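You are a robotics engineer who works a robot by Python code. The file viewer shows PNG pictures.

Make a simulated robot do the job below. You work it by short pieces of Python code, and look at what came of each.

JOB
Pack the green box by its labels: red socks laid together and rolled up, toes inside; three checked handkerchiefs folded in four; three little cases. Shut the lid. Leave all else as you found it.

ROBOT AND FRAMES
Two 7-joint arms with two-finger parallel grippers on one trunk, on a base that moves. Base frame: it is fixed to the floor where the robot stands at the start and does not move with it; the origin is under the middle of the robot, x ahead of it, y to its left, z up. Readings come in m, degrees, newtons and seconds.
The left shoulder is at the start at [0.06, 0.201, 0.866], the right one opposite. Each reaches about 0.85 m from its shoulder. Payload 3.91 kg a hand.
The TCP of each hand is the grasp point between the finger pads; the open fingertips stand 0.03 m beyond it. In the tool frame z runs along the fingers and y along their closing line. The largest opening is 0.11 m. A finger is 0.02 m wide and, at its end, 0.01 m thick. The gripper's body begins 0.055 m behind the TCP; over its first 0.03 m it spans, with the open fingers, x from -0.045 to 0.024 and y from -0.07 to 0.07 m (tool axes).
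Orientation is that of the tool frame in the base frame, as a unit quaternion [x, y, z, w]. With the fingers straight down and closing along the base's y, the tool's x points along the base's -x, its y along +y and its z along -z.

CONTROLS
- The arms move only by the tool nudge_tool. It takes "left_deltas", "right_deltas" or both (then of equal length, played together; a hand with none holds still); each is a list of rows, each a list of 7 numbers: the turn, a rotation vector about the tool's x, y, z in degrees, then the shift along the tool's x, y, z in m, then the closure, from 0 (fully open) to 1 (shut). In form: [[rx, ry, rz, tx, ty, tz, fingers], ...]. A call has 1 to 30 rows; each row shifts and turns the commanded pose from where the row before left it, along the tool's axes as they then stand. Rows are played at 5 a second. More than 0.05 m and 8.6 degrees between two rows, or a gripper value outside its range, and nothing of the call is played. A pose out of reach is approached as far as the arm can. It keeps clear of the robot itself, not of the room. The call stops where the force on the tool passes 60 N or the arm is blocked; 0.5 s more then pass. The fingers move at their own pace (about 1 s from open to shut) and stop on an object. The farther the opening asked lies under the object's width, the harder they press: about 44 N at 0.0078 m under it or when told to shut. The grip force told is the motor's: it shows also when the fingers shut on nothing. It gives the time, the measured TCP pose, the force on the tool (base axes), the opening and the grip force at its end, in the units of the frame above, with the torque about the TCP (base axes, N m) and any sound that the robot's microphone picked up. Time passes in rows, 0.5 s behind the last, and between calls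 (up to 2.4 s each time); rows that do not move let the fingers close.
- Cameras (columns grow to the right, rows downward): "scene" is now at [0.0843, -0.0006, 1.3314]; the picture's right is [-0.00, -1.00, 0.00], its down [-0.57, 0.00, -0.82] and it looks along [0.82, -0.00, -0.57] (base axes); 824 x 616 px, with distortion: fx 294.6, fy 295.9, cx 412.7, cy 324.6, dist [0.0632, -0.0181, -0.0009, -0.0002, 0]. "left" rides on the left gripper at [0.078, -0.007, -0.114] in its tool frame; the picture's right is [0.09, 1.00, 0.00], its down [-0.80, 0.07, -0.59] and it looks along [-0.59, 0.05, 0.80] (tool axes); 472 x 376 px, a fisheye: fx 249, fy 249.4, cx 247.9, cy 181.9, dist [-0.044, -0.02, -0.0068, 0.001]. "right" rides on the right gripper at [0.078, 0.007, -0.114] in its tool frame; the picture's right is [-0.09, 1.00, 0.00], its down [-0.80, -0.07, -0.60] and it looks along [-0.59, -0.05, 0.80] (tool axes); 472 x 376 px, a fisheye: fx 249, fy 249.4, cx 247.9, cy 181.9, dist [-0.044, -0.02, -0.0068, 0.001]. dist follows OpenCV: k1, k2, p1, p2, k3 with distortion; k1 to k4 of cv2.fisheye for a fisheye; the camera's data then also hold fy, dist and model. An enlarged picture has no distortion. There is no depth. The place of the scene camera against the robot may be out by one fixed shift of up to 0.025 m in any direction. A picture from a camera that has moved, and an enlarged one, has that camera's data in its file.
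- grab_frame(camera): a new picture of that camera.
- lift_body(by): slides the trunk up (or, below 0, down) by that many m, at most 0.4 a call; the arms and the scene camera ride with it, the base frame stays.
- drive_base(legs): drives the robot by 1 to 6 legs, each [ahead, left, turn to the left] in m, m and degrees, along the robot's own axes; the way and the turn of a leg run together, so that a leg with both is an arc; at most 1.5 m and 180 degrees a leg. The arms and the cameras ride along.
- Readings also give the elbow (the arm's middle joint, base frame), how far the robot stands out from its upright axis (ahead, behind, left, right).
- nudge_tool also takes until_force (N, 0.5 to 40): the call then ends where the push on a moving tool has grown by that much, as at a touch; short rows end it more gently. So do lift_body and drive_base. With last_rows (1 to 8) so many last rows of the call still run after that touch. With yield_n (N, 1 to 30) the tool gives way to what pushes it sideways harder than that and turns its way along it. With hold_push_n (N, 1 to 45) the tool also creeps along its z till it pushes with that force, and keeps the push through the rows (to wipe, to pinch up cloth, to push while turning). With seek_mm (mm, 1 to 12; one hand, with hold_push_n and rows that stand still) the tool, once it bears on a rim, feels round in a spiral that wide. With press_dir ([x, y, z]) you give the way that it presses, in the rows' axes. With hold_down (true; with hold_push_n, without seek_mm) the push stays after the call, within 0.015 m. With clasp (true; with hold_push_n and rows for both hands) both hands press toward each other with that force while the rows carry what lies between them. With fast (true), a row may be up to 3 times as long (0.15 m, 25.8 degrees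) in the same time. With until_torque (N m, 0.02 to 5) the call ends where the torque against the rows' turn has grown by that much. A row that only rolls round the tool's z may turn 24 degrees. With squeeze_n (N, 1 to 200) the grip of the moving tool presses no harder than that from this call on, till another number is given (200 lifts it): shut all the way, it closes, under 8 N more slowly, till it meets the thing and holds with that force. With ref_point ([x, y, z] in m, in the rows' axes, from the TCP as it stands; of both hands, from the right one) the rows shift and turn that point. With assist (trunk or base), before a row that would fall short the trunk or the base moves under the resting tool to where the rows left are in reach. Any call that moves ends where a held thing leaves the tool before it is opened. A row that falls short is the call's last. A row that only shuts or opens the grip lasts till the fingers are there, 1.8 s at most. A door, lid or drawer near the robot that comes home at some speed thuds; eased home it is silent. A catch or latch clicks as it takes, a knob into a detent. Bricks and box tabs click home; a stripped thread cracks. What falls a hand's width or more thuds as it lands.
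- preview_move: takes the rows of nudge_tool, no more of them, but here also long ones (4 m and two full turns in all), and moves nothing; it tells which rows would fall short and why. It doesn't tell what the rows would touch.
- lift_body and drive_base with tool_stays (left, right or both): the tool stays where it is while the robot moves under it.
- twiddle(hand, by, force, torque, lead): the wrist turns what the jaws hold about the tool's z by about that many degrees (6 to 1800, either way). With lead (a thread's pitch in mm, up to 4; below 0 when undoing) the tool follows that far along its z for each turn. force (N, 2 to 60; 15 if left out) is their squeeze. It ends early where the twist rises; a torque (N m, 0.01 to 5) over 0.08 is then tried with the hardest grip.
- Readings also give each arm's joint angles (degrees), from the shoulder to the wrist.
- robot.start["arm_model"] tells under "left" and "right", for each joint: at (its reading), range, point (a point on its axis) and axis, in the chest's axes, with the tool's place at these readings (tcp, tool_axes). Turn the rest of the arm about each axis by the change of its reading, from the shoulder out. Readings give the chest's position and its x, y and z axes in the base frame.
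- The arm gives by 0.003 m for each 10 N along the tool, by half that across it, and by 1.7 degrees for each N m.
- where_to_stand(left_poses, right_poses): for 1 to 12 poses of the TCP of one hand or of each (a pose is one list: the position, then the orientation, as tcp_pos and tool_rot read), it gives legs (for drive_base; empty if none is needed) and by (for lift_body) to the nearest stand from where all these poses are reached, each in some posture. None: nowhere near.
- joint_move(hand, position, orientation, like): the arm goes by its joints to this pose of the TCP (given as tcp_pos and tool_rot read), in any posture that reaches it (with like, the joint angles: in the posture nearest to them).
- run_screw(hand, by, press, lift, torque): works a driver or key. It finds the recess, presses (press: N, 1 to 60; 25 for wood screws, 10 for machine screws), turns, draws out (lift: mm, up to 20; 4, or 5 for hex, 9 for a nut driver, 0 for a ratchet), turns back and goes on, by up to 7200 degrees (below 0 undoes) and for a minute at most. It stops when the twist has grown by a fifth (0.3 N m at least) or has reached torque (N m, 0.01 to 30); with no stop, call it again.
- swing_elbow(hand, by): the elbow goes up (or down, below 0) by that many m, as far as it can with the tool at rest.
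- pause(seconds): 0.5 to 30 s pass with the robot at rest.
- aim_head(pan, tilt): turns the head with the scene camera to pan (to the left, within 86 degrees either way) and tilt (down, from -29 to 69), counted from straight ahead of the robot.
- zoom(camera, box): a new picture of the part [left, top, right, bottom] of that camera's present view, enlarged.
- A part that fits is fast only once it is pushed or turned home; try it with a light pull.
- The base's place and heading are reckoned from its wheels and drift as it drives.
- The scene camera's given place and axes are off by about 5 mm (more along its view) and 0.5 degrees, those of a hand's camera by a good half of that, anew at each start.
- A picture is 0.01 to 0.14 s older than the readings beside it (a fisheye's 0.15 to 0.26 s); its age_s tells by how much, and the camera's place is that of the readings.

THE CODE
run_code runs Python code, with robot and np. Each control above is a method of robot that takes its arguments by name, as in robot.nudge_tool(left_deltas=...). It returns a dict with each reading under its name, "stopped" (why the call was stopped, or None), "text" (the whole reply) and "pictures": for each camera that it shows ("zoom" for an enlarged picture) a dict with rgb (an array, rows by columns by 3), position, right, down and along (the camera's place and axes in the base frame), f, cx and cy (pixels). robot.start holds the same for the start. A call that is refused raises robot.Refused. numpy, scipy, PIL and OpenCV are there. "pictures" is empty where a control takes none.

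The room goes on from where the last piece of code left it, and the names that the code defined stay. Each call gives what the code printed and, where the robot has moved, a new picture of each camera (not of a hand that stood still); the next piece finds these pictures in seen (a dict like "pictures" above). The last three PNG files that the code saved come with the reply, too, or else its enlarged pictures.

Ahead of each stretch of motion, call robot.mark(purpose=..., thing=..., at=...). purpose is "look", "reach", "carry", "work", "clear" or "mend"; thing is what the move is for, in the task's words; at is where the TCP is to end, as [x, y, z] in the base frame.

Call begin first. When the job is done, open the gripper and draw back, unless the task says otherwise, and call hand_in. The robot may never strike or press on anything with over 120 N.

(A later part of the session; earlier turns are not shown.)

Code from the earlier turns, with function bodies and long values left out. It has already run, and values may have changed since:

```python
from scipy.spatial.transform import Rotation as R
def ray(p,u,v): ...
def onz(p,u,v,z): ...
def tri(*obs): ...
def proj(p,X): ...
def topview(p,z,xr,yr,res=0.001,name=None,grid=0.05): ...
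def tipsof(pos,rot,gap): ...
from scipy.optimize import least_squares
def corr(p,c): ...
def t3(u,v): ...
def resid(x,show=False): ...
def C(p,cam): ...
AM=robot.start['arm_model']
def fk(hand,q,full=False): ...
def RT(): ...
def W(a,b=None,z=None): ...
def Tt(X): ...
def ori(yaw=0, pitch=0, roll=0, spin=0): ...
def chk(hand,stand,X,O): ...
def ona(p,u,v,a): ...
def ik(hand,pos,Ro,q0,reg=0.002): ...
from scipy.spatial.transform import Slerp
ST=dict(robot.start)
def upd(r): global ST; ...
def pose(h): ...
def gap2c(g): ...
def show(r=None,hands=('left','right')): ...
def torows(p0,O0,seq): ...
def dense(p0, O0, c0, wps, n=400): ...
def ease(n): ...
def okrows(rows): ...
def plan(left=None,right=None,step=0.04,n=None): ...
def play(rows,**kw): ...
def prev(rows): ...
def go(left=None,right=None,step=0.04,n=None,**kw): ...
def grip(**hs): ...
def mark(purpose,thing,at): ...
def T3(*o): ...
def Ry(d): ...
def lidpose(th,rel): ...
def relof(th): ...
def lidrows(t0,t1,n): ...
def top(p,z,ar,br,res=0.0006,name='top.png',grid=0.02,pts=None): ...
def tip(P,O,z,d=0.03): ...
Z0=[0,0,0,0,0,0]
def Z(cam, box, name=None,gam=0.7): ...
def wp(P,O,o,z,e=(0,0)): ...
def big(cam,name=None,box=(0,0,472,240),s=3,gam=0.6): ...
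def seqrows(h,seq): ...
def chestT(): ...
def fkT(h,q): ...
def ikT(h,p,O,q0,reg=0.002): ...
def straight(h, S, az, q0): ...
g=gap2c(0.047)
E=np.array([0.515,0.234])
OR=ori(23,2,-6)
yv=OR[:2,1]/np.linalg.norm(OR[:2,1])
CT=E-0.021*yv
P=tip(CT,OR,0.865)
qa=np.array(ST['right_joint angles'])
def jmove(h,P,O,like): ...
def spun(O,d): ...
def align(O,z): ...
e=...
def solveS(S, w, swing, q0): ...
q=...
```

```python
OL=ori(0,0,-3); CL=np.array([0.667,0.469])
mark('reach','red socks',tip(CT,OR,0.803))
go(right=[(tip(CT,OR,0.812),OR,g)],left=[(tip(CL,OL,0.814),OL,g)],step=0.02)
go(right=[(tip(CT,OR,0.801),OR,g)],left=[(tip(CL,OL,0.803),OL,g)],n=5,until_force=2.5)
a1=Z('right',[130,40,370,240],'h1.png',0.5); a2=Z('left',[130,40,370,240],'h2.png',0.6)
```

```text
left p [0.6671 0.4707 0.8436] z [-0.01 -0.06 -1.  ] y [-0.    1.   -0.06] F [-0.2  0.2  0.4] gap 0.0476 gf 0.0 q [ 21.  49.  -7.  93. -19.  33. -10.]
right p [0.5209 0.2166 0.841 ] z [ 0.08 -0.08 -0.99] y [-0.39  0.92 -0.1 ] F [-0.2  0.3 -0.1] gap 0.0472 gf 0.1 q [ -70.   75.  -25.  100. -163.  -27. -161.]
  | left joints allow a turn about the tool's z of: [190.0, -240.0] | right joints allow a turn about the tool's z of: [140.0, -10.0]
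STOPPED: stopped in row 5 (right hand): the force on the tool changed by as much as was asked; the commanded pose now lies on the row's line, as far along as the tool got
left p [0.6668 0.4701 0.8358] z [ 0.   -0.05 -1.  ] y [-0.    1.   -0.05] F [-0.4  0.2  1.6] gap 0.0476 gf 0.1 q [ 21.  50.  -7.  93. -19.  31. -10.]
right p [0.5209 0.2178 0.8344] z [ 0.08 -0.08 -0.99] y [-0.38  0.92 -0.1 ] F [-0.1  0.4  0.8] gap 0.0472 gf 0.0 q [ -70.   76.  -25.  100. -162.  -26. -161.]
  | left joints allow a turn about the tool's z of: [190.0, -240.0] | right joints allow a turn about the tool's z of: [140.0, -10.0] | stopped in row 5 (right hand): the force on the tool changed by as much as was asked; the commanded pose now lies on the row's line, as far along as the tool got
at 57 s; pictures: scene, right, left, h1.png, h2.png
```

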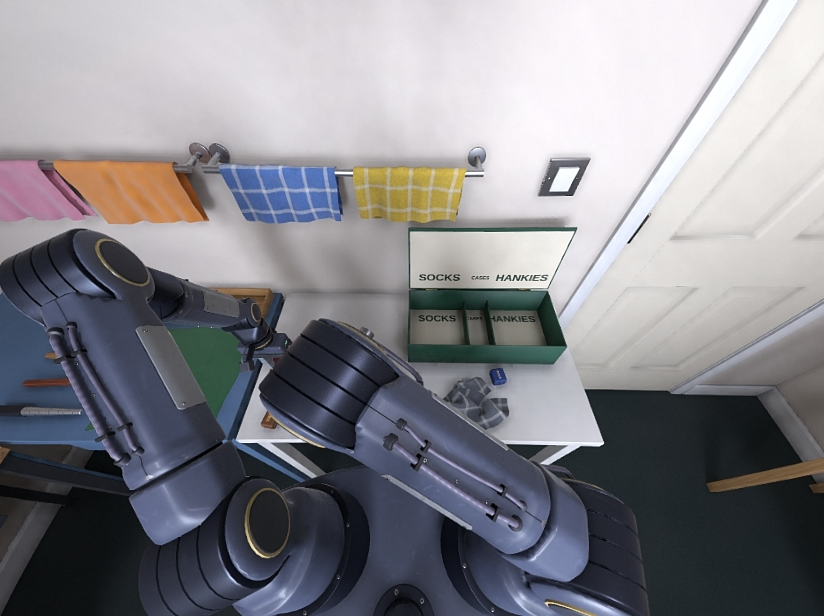

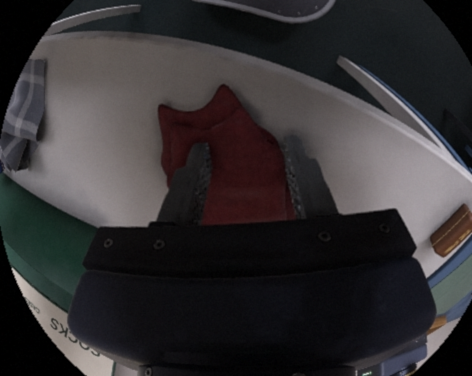

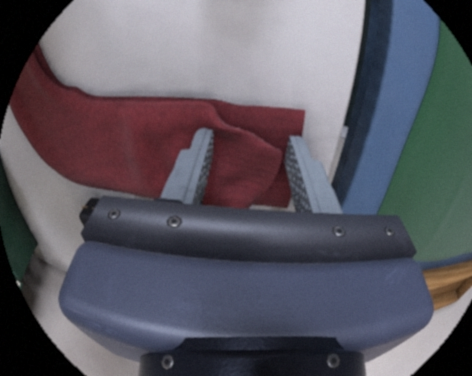

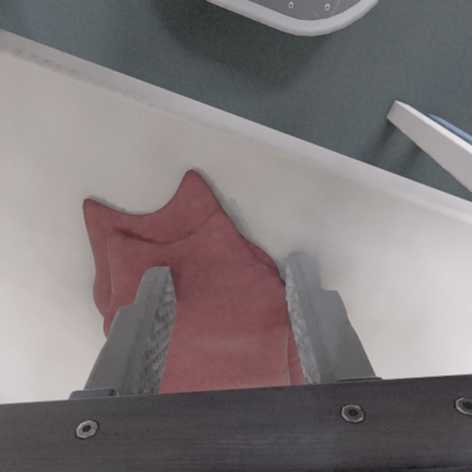

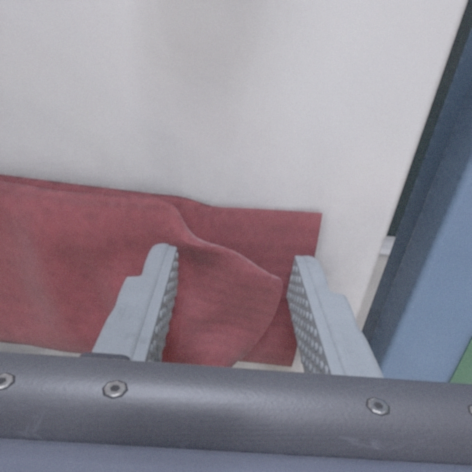

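```python
def pinchseq(h,gaps,g0,side,rolls=None):
    # the finger on tool side 'side' (+1/-1 along y) stays where it is
    p,O=pose(h); A=p+O@np.array([0,side*(g0/2+0.003),0.03]); seq=[]
    for i,gg in enumerate(gaps):
        On=O@R.from_euler('x',rolls[i] if rolls is not None else 0,degrees=True).as_matrix()
        seq.append((A-On@np.array([0,side*(max(gg,0.007)/2+0.003),0.03]),On,gap2c(gg) if gg>0 else 1))
    return torows(p,O,seq)
gaps=[0.047,0.047,0.047,0.040,0.033,0.026]
rows={'right':pinchseq('right',gaps,0.047,-1,[0,0,0,0.8,1.7,2.8]),'left':pinchseq('left',gaps,0.047,-1,[0,0,0,0.4,0.8,1.4])}
r=play(rows,hold_push_n=3.5)
a1=Z('right',[150,60,350,230],'h1.png',0.5); a2=Z('left',[150,60,350,230],'h2.png',0.6)
```

```text
right p [0.5243 0.2095 0.8341] z [ 0.09 -0.13 -0.99] y [-0.38  0.91 -0.15] F [-0.1  0.9  2.3] gap 0.0324 gf 0.3 q [ -71.   77.  -26.   99. -163.  -29. -160.]
left p [0.6669 0.4605 0.8354] z [ 0.   -0.07 -1.  ] y [ 0.    1.   -0.07] F [0.2 0.1 3.5] gap 0.0328 gf 0.4 q [ 21.  50.  -6.  93. -18.  32. -10.]
  | left joints allow a turn about the tool's z of: [190.0, -240.0] | right joints allow a turn about the tool's z of: [120.0, -10.0]
at 59 s; pictures: scene, right, left, h1.png, h2.png
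```

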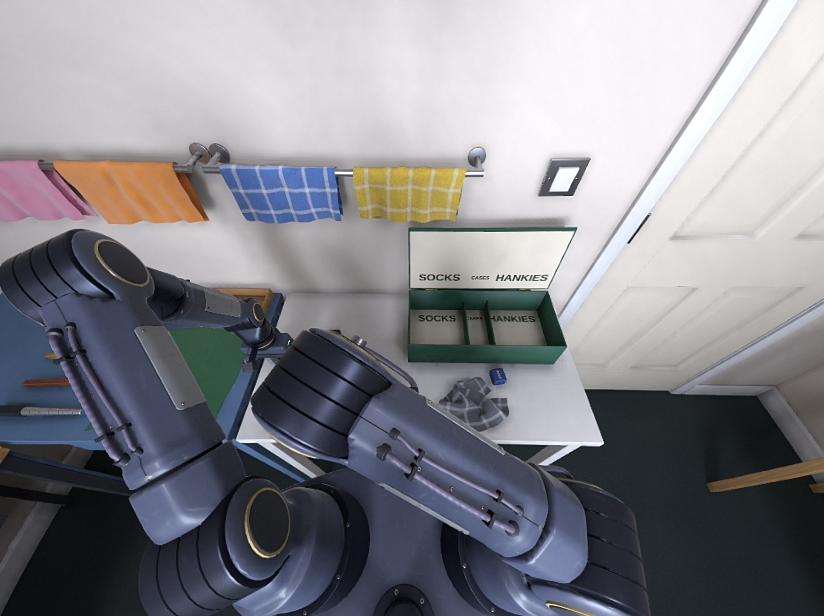

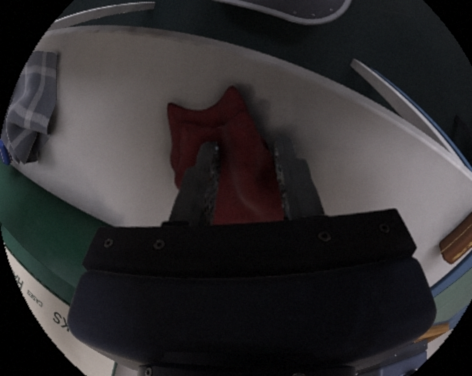

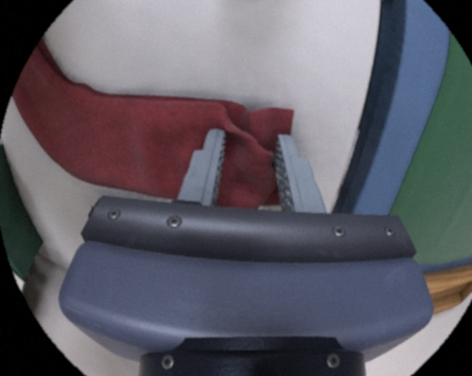

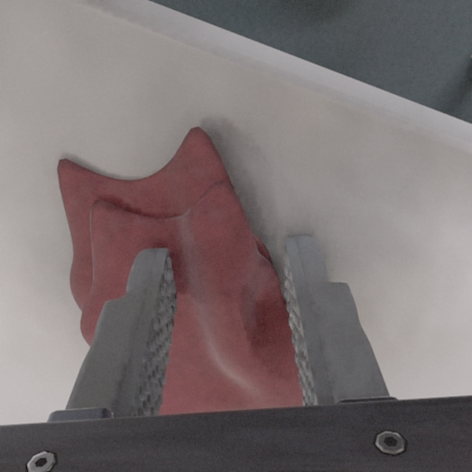

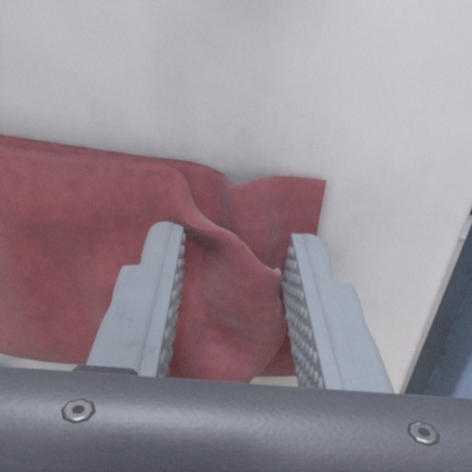

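```python
gaps=[0.026,0.019,0.012,0]
rows={'right':pinchseq('right',gaps,0.026,-1,[0,0.5,1,1]),'left':pinchseq('left',gaps,0.026,-1)}
for h in rows: rows[h].append(Z0+[1])
r=play(rows,hold_push_n=3.5,squeeze_n=22)
a1=Z('right',[150,60,350,230],'h1.png',0.5); a2=Z('left',[150,60,350,230],'h2.png',0.6)
```

```text
right p [0.5282 0.2012 0.8338] z [ 0.1  -0.14 -0.98] y [-0.38  0.91 -0.17] F [0.7 0.4 2.1] gap 0.0059 gf 32.5 q [ -71.   78.  -27.  100. -164.  -28. -160.]
left p [0.6671 0.4516 0.8361] z [ 0.   -0.07 -1.  ] y [ 0.    1.   -0.07] F [-0.2  0.8  3.6] gap 0.0062 gf 14.3 q [ 20.  50.  -7.  94. -18.  31.  -9.]
  | left joints allow a turn about the tool's z of: [190.0, -240.0] | right joints allow a turn about the tool's z of: [120.0, -10.0]
at 60 s; pictures: scene, right, left, h1.png, h2.png
```

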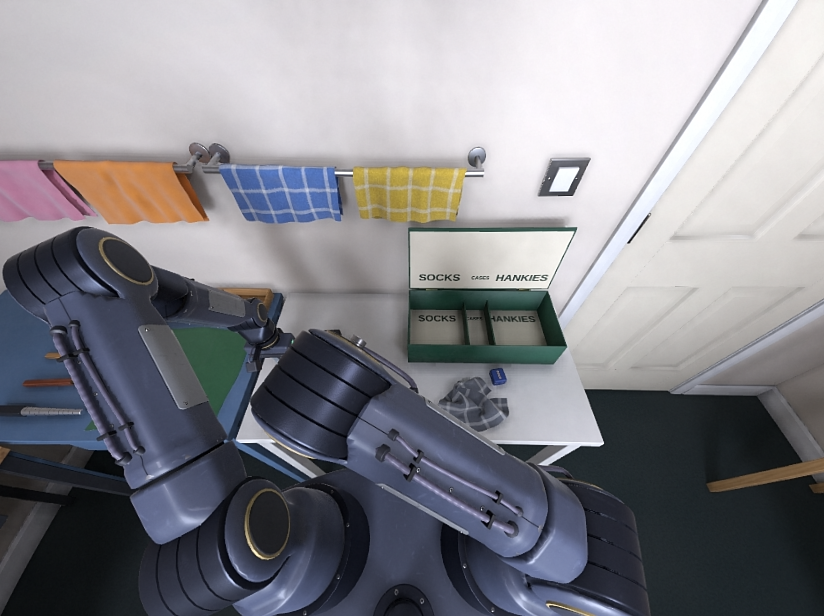

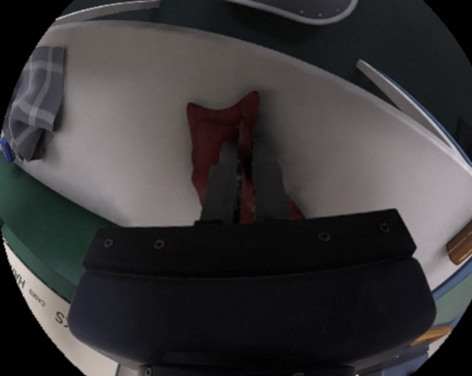

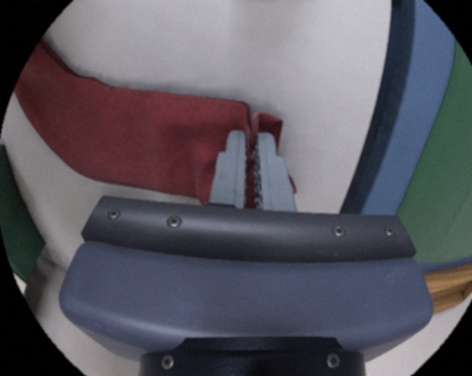

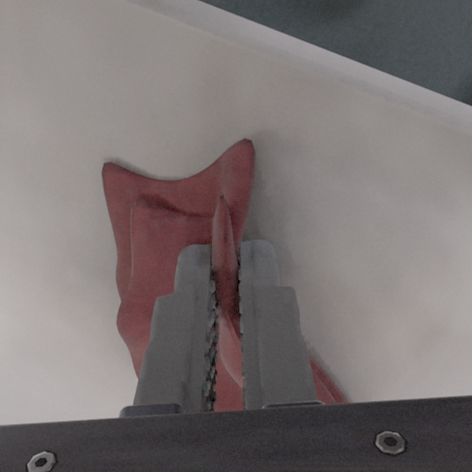

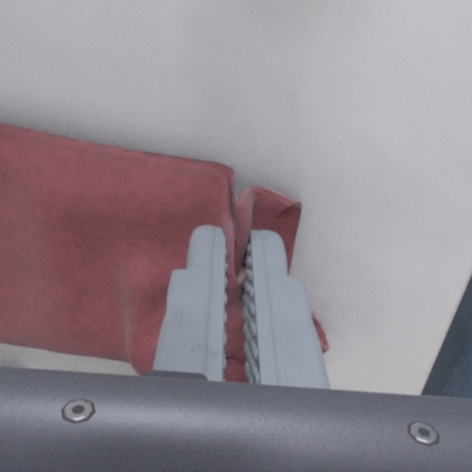

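```python
def tipof(h):
    p,O=pose(h); return p+0.03*O[:,2]
def sdir(az,el): az,el=np.radians([az,el]); return np.array([np.cos(el)*np.cos(az),np.cos(el)*np.sin(az),np.sin(el)])
def Lori(s,up=np.array([0,0,1.])):
    z=-s; x=up-(up@z)*z; x/=np.linalg.norm(x); return np.stack([x,np.cross(z,x),z],1)
S=np.array([0.575,0.15,0.925])
q1=solveS(S,np.array([-152,-30,-160.]),-24,[-60,50,-22,110]); p1,O1,pts=fkT('right',q1); print(np.round(q1),O1[:,2],pts[3])
tR,tL=tipof('right'),tipof('left'); d=tL-tR; D=np.linalg.norm(d); az0=np.degrees(np.arctan2(d[1],d[0])); print(tR,tL,D,az0)
pR,OR0=pose('right'); pL,OL0=pose('left')
n=16; seqR=[];seqL=[]
s1_=sdir(78,26); OL1=Lori(s1_)
sR=Slerp([0,1],R.from_matrix([OR0,O1])); sL=Slerp([0,1],R.from_matrix([OL0,OL1]))
for u in ease(n):
    uz=1-(1-u)**1.6
    t=tR+(S-tR)*np.array([u,u,uz]); O=sR(u).as_matrix(); seqR.append((t-0.03*O[:,2],O,1))
    s=sdir(az0+(78-az0)*u,26*u); O=sL(u).as_matrix(); seqL.append((t+s*(D-0.013*min(1,2*u))-0.03*O[:,2],O,1))
rows={'right':seqrows('right',seqR),'left':seqrows('left',seqL)}; print(okrows(rows['left']),okrows(rows['right']),seqL[-1][0])
print(robot.preview_move(left_deltas=rows['left'],right_deltas=rows['right'])['text'])
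q=ST['left_joint angles']
for p,O,_ in seqL[3::4]:
    q,e=ikT('left',p,O,q); print(np.round(q),round(e,4),fkT('left',q)[2][[3,5]].round(2).tolist())
```

```text
[ -49.   48.  -24.  111. -152.  -30. -160.] [-0.021   0.2496 -0.9681] [0.431  0.004  1.4123]
[0.5311 0.1968 0.8043] [0.6672 0.4494 0.8062] 0.2868695841158764 61.68200637629225
True True [0.6318 0.4171 1.0582]
every row is in reach
[21. 46. -4. 85. -7. 58. -2.] 0.0 [[0.49, 0.47, 1.33], [0.7, 0.5, 1.1]]
[24. 44. -3. 77.  5. 81. 11.] 0.0 [[0.48, 0.48, 1.33], [0.71, 0.54, 1.14]]
[28. 42. -4. 74. 18. 95. 27.] 0.0 [[0.46, 0.49, 1.33], [0.7, 0.58, 1.15]]
[30. 40. -5. 79. 29. 98. 40.] 0.0 [[0.45, 0.5, 1.34], [0.67, 0.6, 1.15]]
at 60 s; pictures: scene
```

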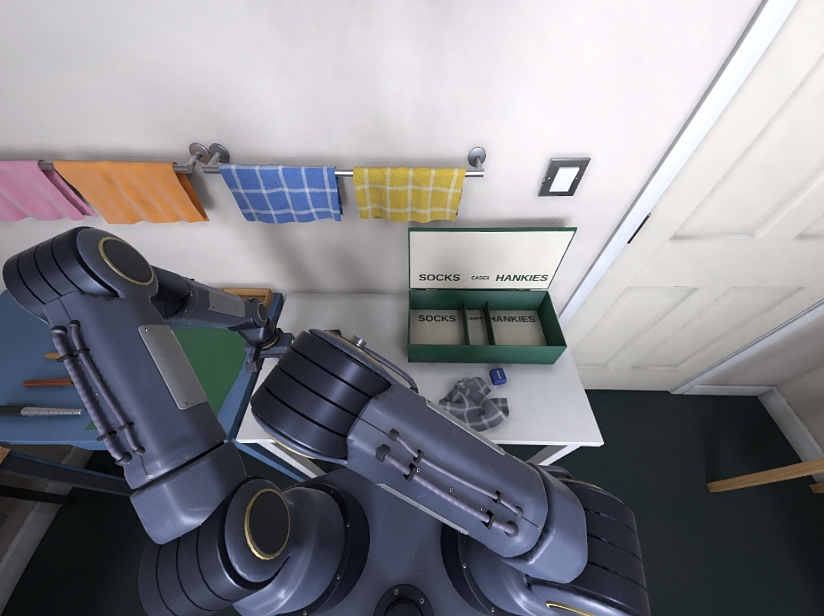

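```python
S=np.array([0.585,0.04,0.95])
q1=solveS(S,np.array([-158,-28,-160.]),-30,[-40,50,-22,110]); p1,O1,pts=fkT('right',q1); print(np.round(q1),O1[:,2],pts[3])
n=18; seqR=[];seqL=[]; AZ,EL=86,30
OL1=Lori(sdir(AZ,EL))
sR=Slerp([0,1],R.from_matrix([OR0,O1])); sL=Slerp([0,1],R.from_matrix([OL0,OL1]))
for u in ease(n):
    uz=1-(1-u)**1.8
    t=tR+(S-tR)*np.array([u,u**1.4,uz]); O=sR(u).as_matrix(); seqR.append((t-0.03*O[:,2],O,1))
    s=sdir(az0+(AZ-az0)*u,EL*u); O=sL(u).as_matrix(); seqL.append((t+s*(D-0.016*min(1,2*u))-0.03*O[:,2],O,1))
rows={'right':seqrows('right',seqR),'left':seqrows('left',seqL)}; print(okrows(rows['left']),okrows(rows['right']),seqL[-1][0])
pv=robot.preview_move(left_deltas=rows['left'],right_deltas=rows['right'])['text']; print(pv)
if 'every row' in pv and okrows(rows['left']):
    mark('work','red socks',seqR[-1][0]); r=play(rows)
    a2=Z('left',[150,30,350,200],'h2.png',0.6)
    uv=proj(C(robot.grab_frame(camera='scene')['pictures']['scene'],'scene'),W(np.array([tipof('right'),tipof('left')]))); print(uv)
    c=uv.mean(0); h3=Z('scene',[int(c[0]-110),int(c[1]-80),int(c[0]+110),int(c[1]+85)],'h3.png')
```

```text
[ -41.   35.  -30.  121. -158.  -28. -160.] [ 0.0513  0.243  -0.9687] [ 0.4129 -0.0738  1.4393]
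True True [0.6032 0.2999 1.1004]
every row is in reach
right p [0.5835 0.0324 0.9783] z [ 0.06  0.24 -0.97] y [0.39 0.89 0.24] F [-0.   0.8  0.5] gap 0.0062 gf 22.4 q [ -47.   37.  -37.  122. -149.  -29. -168.]
left p [0.602  0.2998 1.0992] z [-0.06 -0.86 -0.5 ] y [-1.    0.07  0.  ] F [-0.2 -0.3 -1.4] gap 0.0051 gf 23.3 q [ 19.  22.  -3. 105.  37.  77.  48.]
  | left joints allow a turn about the tool's z of: [310.0, -130.0] | right joints allow a turn about the tool's z of: [360.0, -10.0]
[[435.8716 370.0179]
 [321.2918 330.0847]]
at 64 s; pictures: scene, right, left, h2.png, h3.png
```

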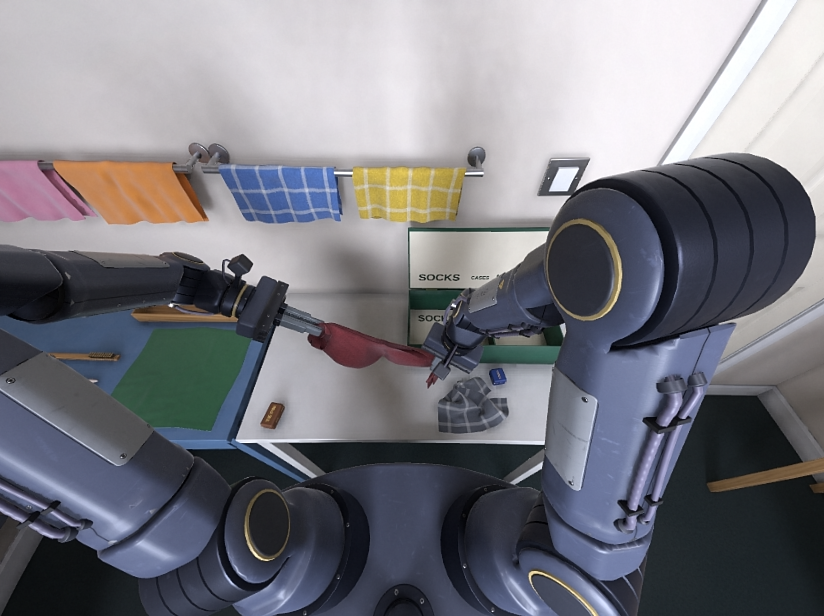

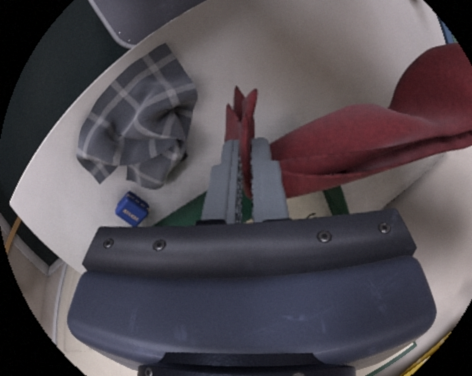

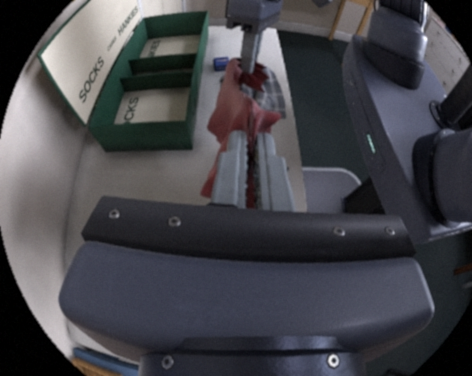

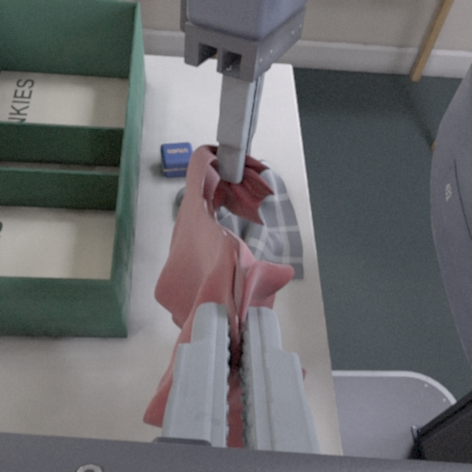

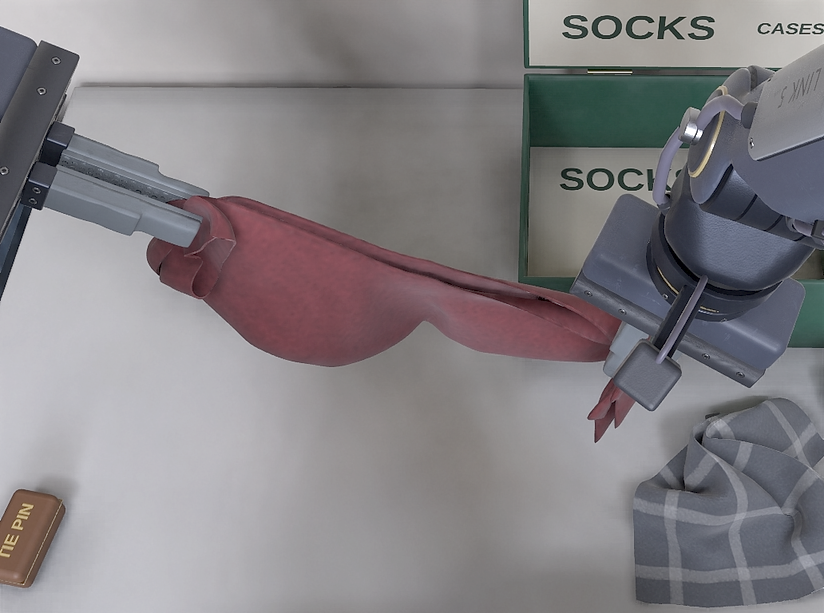

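```python
a1=Z('right',[190,50,400,220],'h1.png',0.5); a2=Z('left',[205,30,295,130],'h2.png',0.6)
def phi_now():
    p,O=pose('right'); s=tipof('left')-tipof('right'); v=O.T@s
    return (180-np.degrees(np.arctan2(v[1],v[0])))%360, np.degrees(np.arcsin(-v[2]/np.linalg.norm(v))), np.linalg.norm(v), v
print(phi_now())
```

```text
(np.float64(108.95402855870773), np.float64(15.700329867394231), np.float64(0.2707134110922993), array([ 0.0846,  0.2465, -0.0733]))
at 65 s; pictures: h1.png, h2.png
```

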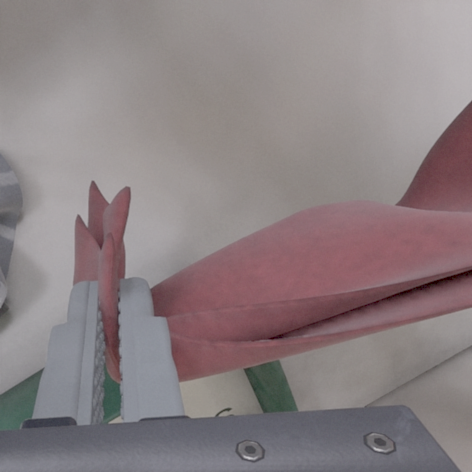

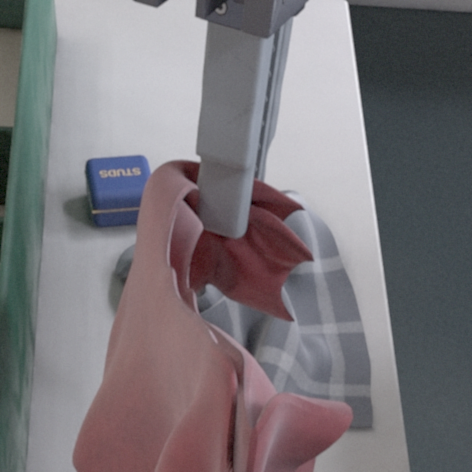

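```python
PHI=109.
def look(tag=''):
    global a1,a2,h3
    a1=Z('right',[160,40,400,230],'h1.png',0.5)
    pl=C(robot.grab_frame(camera='left')['pictures']['left'],'left'); c=proj(pl,W(tipof('right')))[0]
    w=int(np.clip(14/np.linalg.norm(W(tipof('right'))-pl['position'])*1.5,45,110))
    a2=Z('left',[max(0,int(c[0]-w)),max(0,int(c[1]-w)),int(c[0]+w),int(max(c[1]+w,2*w))],'h2.png',0.6)
    uv=proj(C(robot.grab_frame(camera='scene')['pictures']['scene'],'scene'),W(np.array([tipof('right'),tipof('left')])))
    c=uv.mean(0); w=max(60,abs(uv[0,0]-uv[1,0])/2+40); h3=Z('scene',[int(c[0]-w),int(c[1]-w*.7),int(c[0]+w),int(c[1]+w*.8)],'h3.png')
    print('phi,climb,D',[np.round(v,3) for v in phi_now()[:3]])
def azel():
    s=tipof('left')-tipof('right'); D=np.linalg.norm(s); return np.degrees(np.arctan2(s[1],s[0])),np.degrees(np.arcsin(s[2]/D)),D
def wind(dspin,D1,az1,el1,n,**kw):
    az,el,D=azel(); t=tipof('right'); p,O=pose('right'); seqL=[]; us=ease(n); du=np.diff(np.r_[0,us])
    for u in us:
        ue=min(1,u*1.5); s=sdir(az+(az1-az)*u,el+(el1-el)*ue); OL_=Lori(s); seqL.append((t+s*(D+(D1-D)*u)-0.03*OL_[:,2],OL_,1))
    return {'right':[[0,0,float(dspin*d),0,0,0,1] for d in du],'left':seqrows('left',seqL)}
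rows=wind(118,0.2707-0.038,88,38,10)
mark('work','red socks',pose('right')[0]); r=play(rows); look()
```

```text
right p [0.583  0.0322 0.9782] z [ 0.05  0.24 -0.97] y [ 0.62 -0.77 -0.15] F [0.  1.1 0.8] gap 0.0059 gf 22.0 q [ -64.   51.  -62.  122. -121.  -44.  -73.]
left p [0.593  0.2464 1.1116] z [-0.03 -0.79 -0.61] y [-1.    0.04 -0.  ] F [-0.1 -0.8 -1.4] gap 0.0051 gf 23.2 q [ 10.  16.  -1. 112.  35.  65.  58.]
  | left joints allow a turn about the tool's z of: [240.0, -120.0] | right joints allow a turn about the tool's z of: [250.0, -130.0]
phi,climb,D [np.float64(227.923), np.float64(24.123), np.float64(0.233)]
at 67 s; pictures: scene, right, left, h1.png, h2.png, h3.png
```

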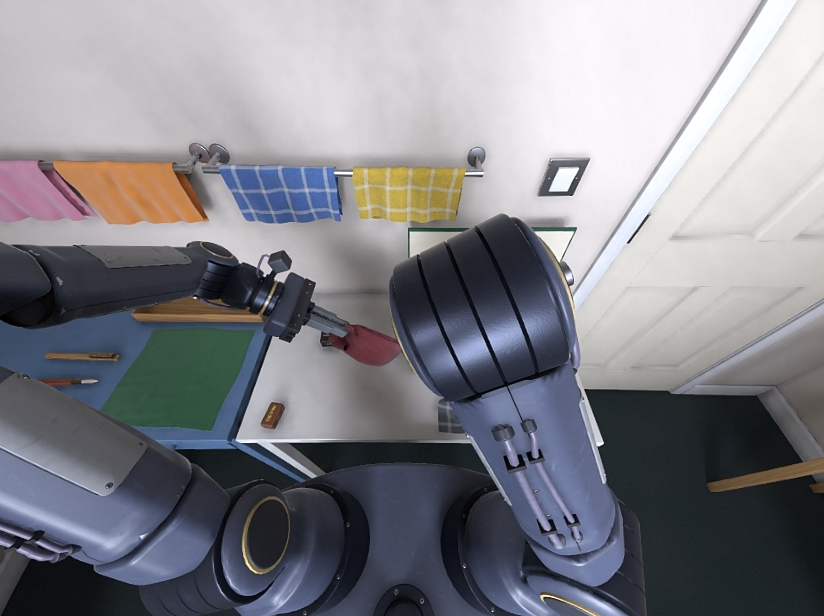

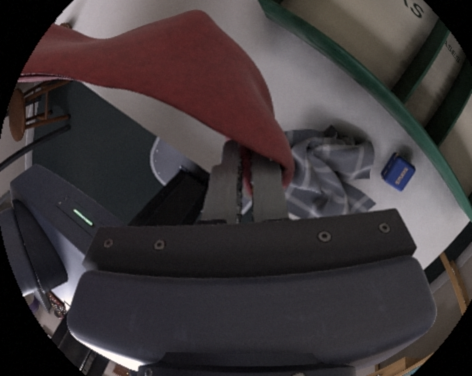

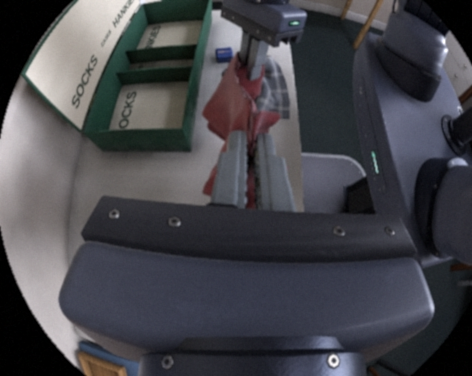

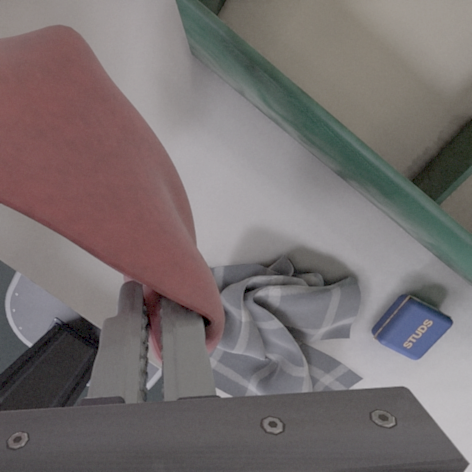

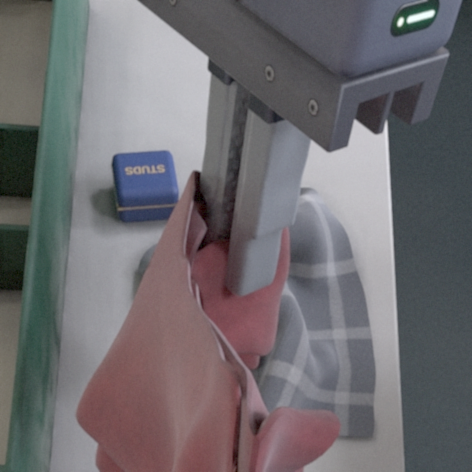

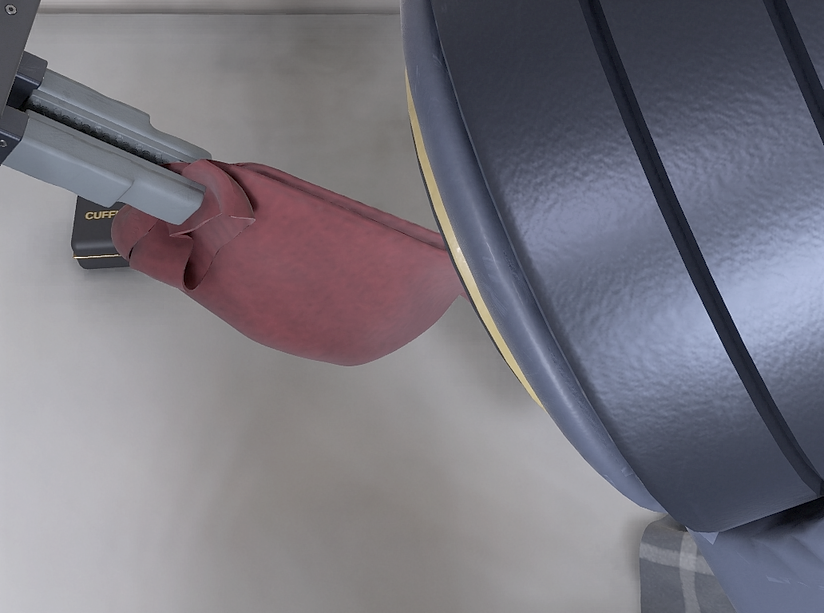

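```python
qn=np.array(ST['right_joint angles']); p,O,pts=fkT('right',qn); fa=pts[5]-pts[3]; print(fa/np.linalg.norm(fa),pts[3])
S=tipof('right')
def conepath(keys,N):
    keys=np.array(keys,float); tot=keys[:,0]+keys[:,2]; out=[]; q4=qn[:4]
    for t in np.linspace(tot[0],tot[-1],N+1)[1:]:
        k=[np.interp(t,tot,keys[:,j]) for j in range(4)]
        q=solveS(S,np.array(k[:3]),k[3],q4); q4=q[:4]; p,O,pts=fkT('right',q); out.append((p,O,1,q,pts[3]))
    return out
keys=[(qn[4],qn[5],qn[6],qn[2]),(-75,-25,-20,-45),(0,-12,30,-35),(80,-12,90,-35),(158,-14,165,-35)]
cp=conepath(keys,22)
for c in cp[1::2]: print(np.round(c[3]),np.round(c[1][:,2],2),np.round(c[4],2))
print(robot.preview_move(right_deltas=seqrows('right',[c[:3] for c in cp]))['text'])
```

```text
[ 0.6075 -0.2136 -0.765 ] [0.3805 0.0496 1.4163]
[-54.  42. -54. 130. -99. -35. -48.] [ 0.21  0.41 -0.89] [ 0.4  -0.01  1.43]
[-50.  37. -46. 136. -77. -26. -23.] [ 0.33  0.4  -0.85] [ 0.4  -0.04  1.44]
[-52.  37. -42. 139. -50. -21.  -3.] [ 0.42  0.33 -0.84] [ 0.39 -0.04  1.44]
[-55.  37. -38. 140. -22. -16.  16.] [ 0.47  0.24 -0.85] [ 0.38 -0.04  1.45]
[-56.  37. -35. 139.   6. -12.  35.] [ 0.48  0.17 -0.86] [ 0.38 -0.03  1.45]
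[-61.  39. -35. 138.  33. -12.  55.] [ 0.5   0.09 -0.86] [ 0.37 -0.02  1.45]
[-64.  41. -35. 137.  60. -12.  75.] [ 0.5   0.02 -0.86] [ 0.36 -0.    1.44]
[-66.  42. -35. 134.  86. -12.  96.] [ 0.48 -0.03 -0.87] [0.36 0.01 1.44]
[-65.  42. -35. 132. 110. -13. 119.] [ 0.44 -0.06 -0.89] [0.36 0.01 1.44]
[-63.  41. -35. 130. 134. -13. 142.] [ 0.38 -0.05 -0.92] [ 0.36 -0.    1.44]
[-60.  39. -35. 128. 158. -14. 165.] [ 0.31 -0.   -0.95] [ 0.37 -0.02  1.45]
every row is in reach
at 67 s; pictures: scene
```

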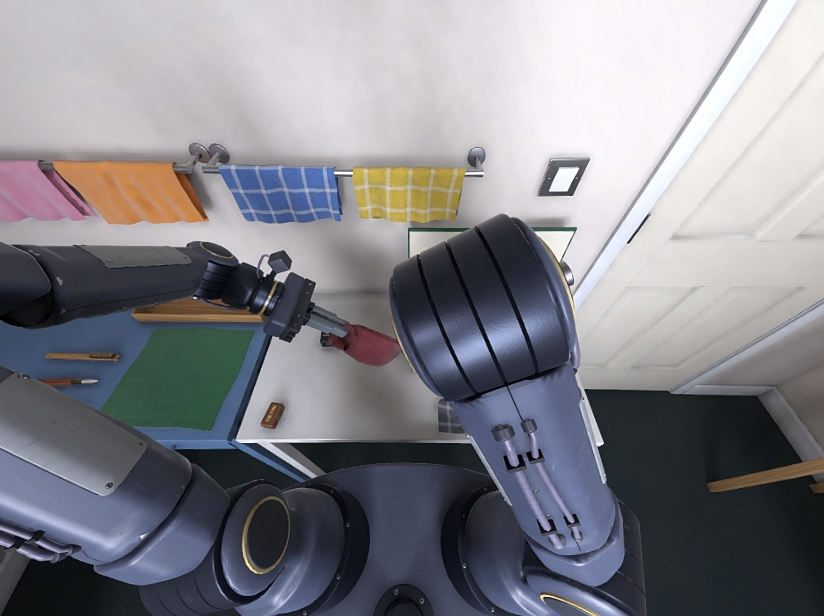

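```python
def unit(v): v=np.array(v,float); return v/np.linalg.norm(v)
def zdir(a,b): return np.array([a,b,-np.sqrt(1-a*a-b*b)])
def wind2(dspin,z1,rho1,H1,az1,n,S1=None,state=None):
    p,O=pose('right') if state is None else state[0]; pl,Ol=pose('left') if state is None else state[1]
    t0=p+0.03*O[:,2]; s=pl+0.03*Ol[:,2]-t0; z0=O[:,2]; H0=-s@z0; rad=s+H0*z0; rho0=np.linalg.norm(rad)
    # azimuth of the radial direction, seen from above
    az0=np.degrees(np.arctan2(rad[1],rad[0])); S1=t0 if S1 is None else np.array(S1)
    sR=[];sL=[];up=0
    for u in ease(n):
        z=unit(z0+(z1-z0)*u); O=spun(align(O,z),dspin*(u-up)); up=u; t=t0+(S1-t0)*u
        a=np.radians(az0+(az1-az0)*u); rd=np.array([np.cos(a),np.sin(a),0]); rd[2]=-(rd@z)/z[2]; rd=unit(rd)
        H=H0+(H1-H0)*u; rho=rho0+(rho1-rho0)*u; tl=t+rho*rd-H*z
        sd=unit(rho*rd-(H-0.027*u0(H0,u))*z); Ot_=Lori(sd,unit(-z+[0,0,1.]))
        On=Slerp([0,1],R.from_matrix([Ol,Ot_]))(min(1,u*1.3)).as_matrix()
        sR.append((t-0.03*z,O,1)); sL.append((tl-0.03*On[:,2],On,1))
    return sR,sL
def u0(H0,u): return 1
sR,sL=wind2(125,zdir(0.42,0.2),0.178,0.065,88,18)
rest=[]; O=sR[-1][1]; t=S
for z1,d in [(zdir(0.48,0.08),125),(zdir(0.47,-0.08),125),(zdir(0.28,-0.1),130)]:
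    z0=O[:,2]
    for u in (1/3,2/3,1):
        z=unit(z0+(z1-z0)*u); O=spun(align(O,z),d/3); rest.append((t-0.03*z,O,1))
print(robot.preview_move(right_deltas=seqrows('right',sR+rest))['text'])
rows={'right':seqrows('right',sR),'left':seqrows('left',sL)}; print(okrows(rows['left']),okrows(rows['right']),sL[-1][0],sL[-1][1][:,2])
pv=robot.preview_move(left_deltas=rows['left'],right_deltas=rows['right'])['text']; print(pv)
```

```text
right hand would fall short: row 26, 27 (row 26: the arm would meet the robot's body; short by 0.002 m and 43.0 degrees; another posture of the arm reaches the last pose; with assist the robot looks for a place from which the rows are in reach)
True True [0.5618 0.2265 1.061 ] [ 0.0545 -0.9081 -0.4152]
every row is in reach
at 67 s; pictures: scene
```

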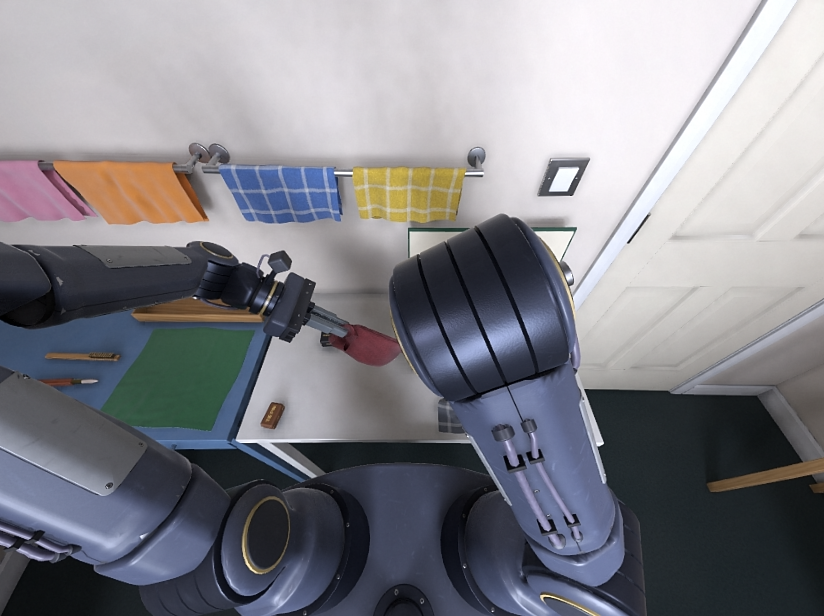

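```python
mark('work','red socks',sR[-1][0]); r=play(rows); look()
qn=np.array(ST['right_joint angles']); p,O,pts=fkT('right',qn); fa=pts[5]-pts[3]; print(fa/np.linalg.norm(fa),pts[3])
```

```text
right p [0.5721 0.0334 0.976 ] z [ 0.42  0.2  -0.88] y [-0.91  0.04 -0.42] F [-0.5  1.5  0.7] gap 0.0059 gf 20.4 q [-77.  54. -65. 137. -72. -30.  14.]
left p [0.5613 0.2268 1.0602] z [ 0.06 -0.91 -0.41] y [-0.98  0.03 -0.21] F [ 0.1 -1.3 -1.2] gap 0.0051 gf 23.2 q [ 20.  23.   2. 124.  52.  60.  22.]
  | left joints allow a turn about the tool's z of: [310.0, -160.0] | right joints allow a turn about the tool's z of: [320.0, -200.0]
phi,climb,D [np.float64(354.907), np.float64(19.678), np.float64(0.189)]
[ 0.5042 -0.2981 -0.8105] [0.3272 0.085  1.4111]
at 72 s; pictures: scene, right, left, h1.png, h2.png, h3.png
```

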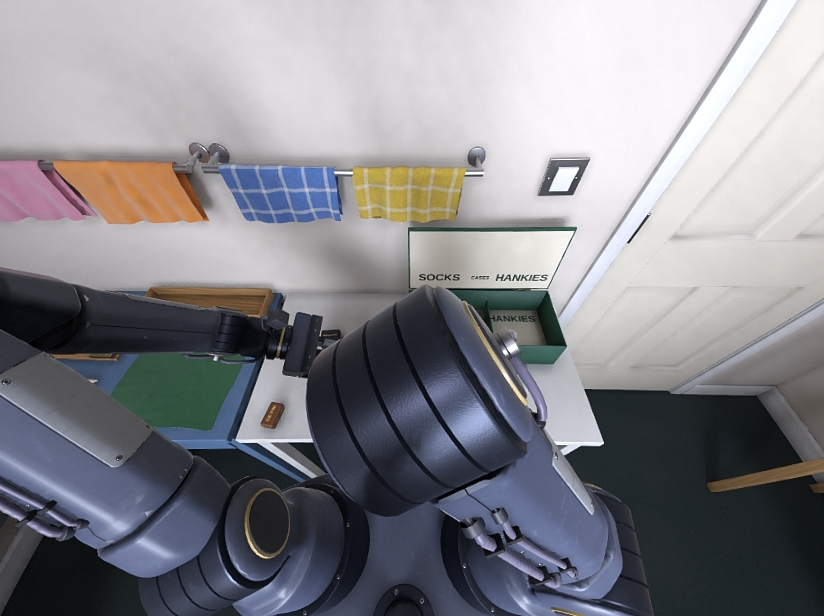

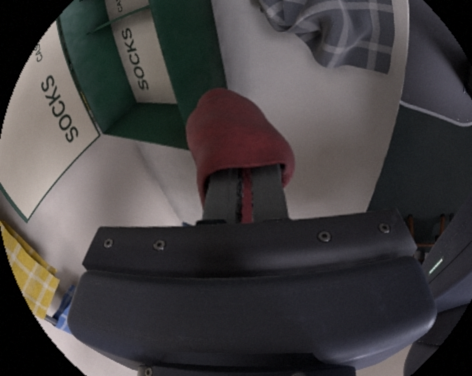

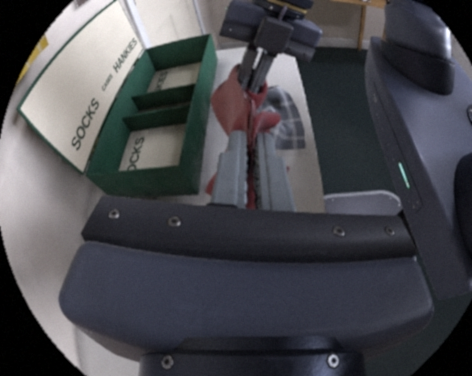

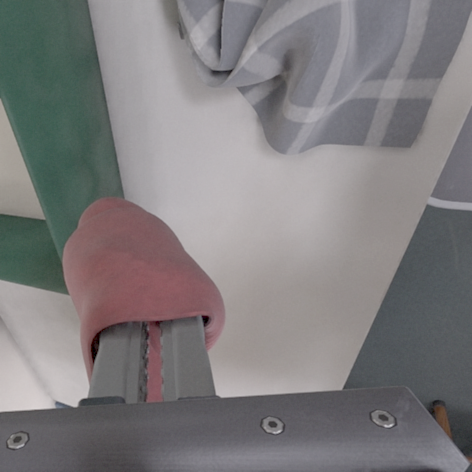

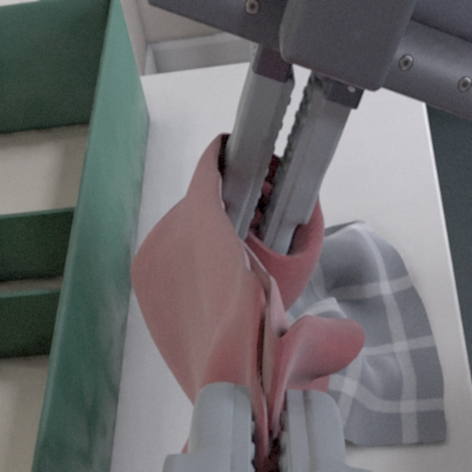

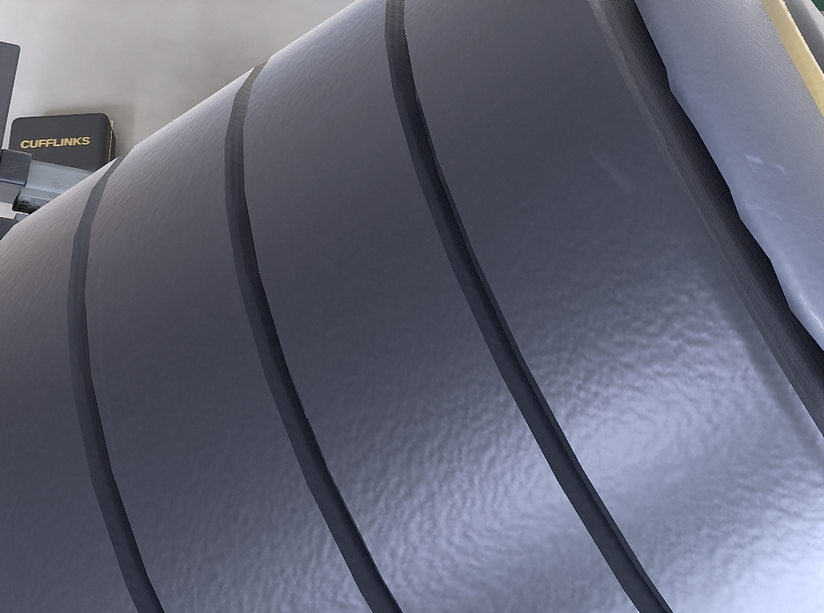

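```python
def tryroll(stages,S1=None):
    p,O=pose('right'); t=p+0.03*O[:,2]; seq=[]
    for z1,d in stages:
        z0=O[:,2]; k=int(np.ceil(d/16))
        for i in range(1,k+1):
            z=unit(z0+(zdir(*z1)-z0)*i/k); O=spun(align(O,z),d/k); seq.append((t-0.03*z,O,1))
    return len(seq),robot.preview_move(right_deltas=seqrows('right',seq))['text'][:150]
for stg in ([((0.48,0.05),128),((0.45,-0.15),128),((0.22,-0.1),112)],
            [((0.48,0.0),128),((0.40,-0.25),128),((0.15,-0.15),112)],
            [((0.46,0.1),128),((0.42,0.0),128),((0.18,-0.05),112)],
            [((0.50,-0.05),128),((0.35,-0.2),128),((0.1,-0.1),112)]):
    print(stg,tryroll(stg))
```

```text
[((0.48, 0.05), 128), ((0.45, -0.15), 128), ((0.22, -0.1), 112)] (23, 'every row is in reach')
[((0.48, 0.0), 128), ((0.4, -0.25), 128), ((0.15, -0.15), 112)] (23, 'every row is in reach')
[((0.46, 0.1), 128), ((0.42, 0.0), 128), ((0.18, -0.05), 112)] (23, 'every row is in reach')
[((0.5, -0.05), 128), ((0.35, -0.2), 128), ((0.1, -0.1), 112)] (23, 'every row is in reach')
at 75 s; pictures: scene
```

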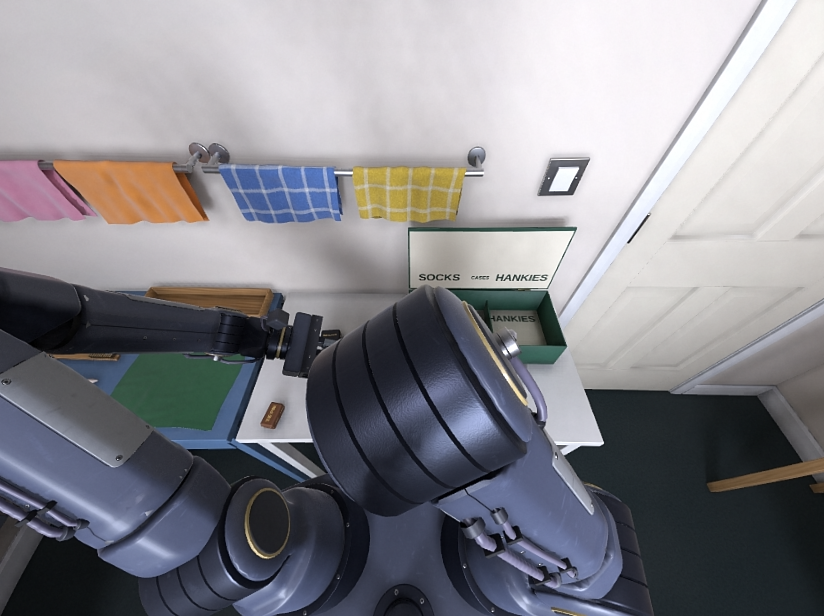

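```python
sR,sL=wind2(128,zdir(0.48,0.05),0.126,0.027,95,18)
rows={'right':seqrows('right',sR),'left':seqrows('left',sL)}; print(okrows(rows['left']),okrows(rows['right']),sL[-1][0],sL[-1][1][:,2])
pv=robot.preview_move(left_deltas=rows['left'],right_deltas=rows['right'])['text']; print(pv)
if 'every row' in pv:
    mark('work','red socks',sR[-1][0]); r=play(rows); look()
    qn=np.array(ST['right_joint angles']); p,O,pts=fkT('right',qn); fa=pts[5]-pts[3]; print(fa/np.linalg.norm(fa),pts[3])
```

```text
True True [0.5582 0.1936 0.9745] [ 0.0872 -0.9962 -0.0091]
every row is in reach
right p [0.5702 0.0382 0.9753] z [ 0.48  0.04 -0.88] y [0.55 0.76 0.34] F [-0.3  0.7  0.6] gap 0.0055 gf 18.8 q [-73.  46. -48. 136. -19.  -5.  94.]
left p [0.558  0.1939 0.9751] z [ 0.08 -1.   -0.01] y [-0.96 -0.08 -0.25] F [-0.2 -0.6 -1. ] gap 0.0051 gf 22.7 q [ 33.  55.   7. 119.  61.  67.  -7.]
  | left joints allow a turn about the tool's z of: [260.0, -190.0] | right joints allow a turn about the tool's z of: [180.0, -300.0]
phi,climb,D [np.float64(134.617), np.float64(12.773), np.float64(0.129)]
[ 0.4331 -0.0269 -0.901 ] [0.3355 0.0374 1.437 ]
at 81 s; pictures: scene, right, left, h1.png, h2.png, h3.png
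```

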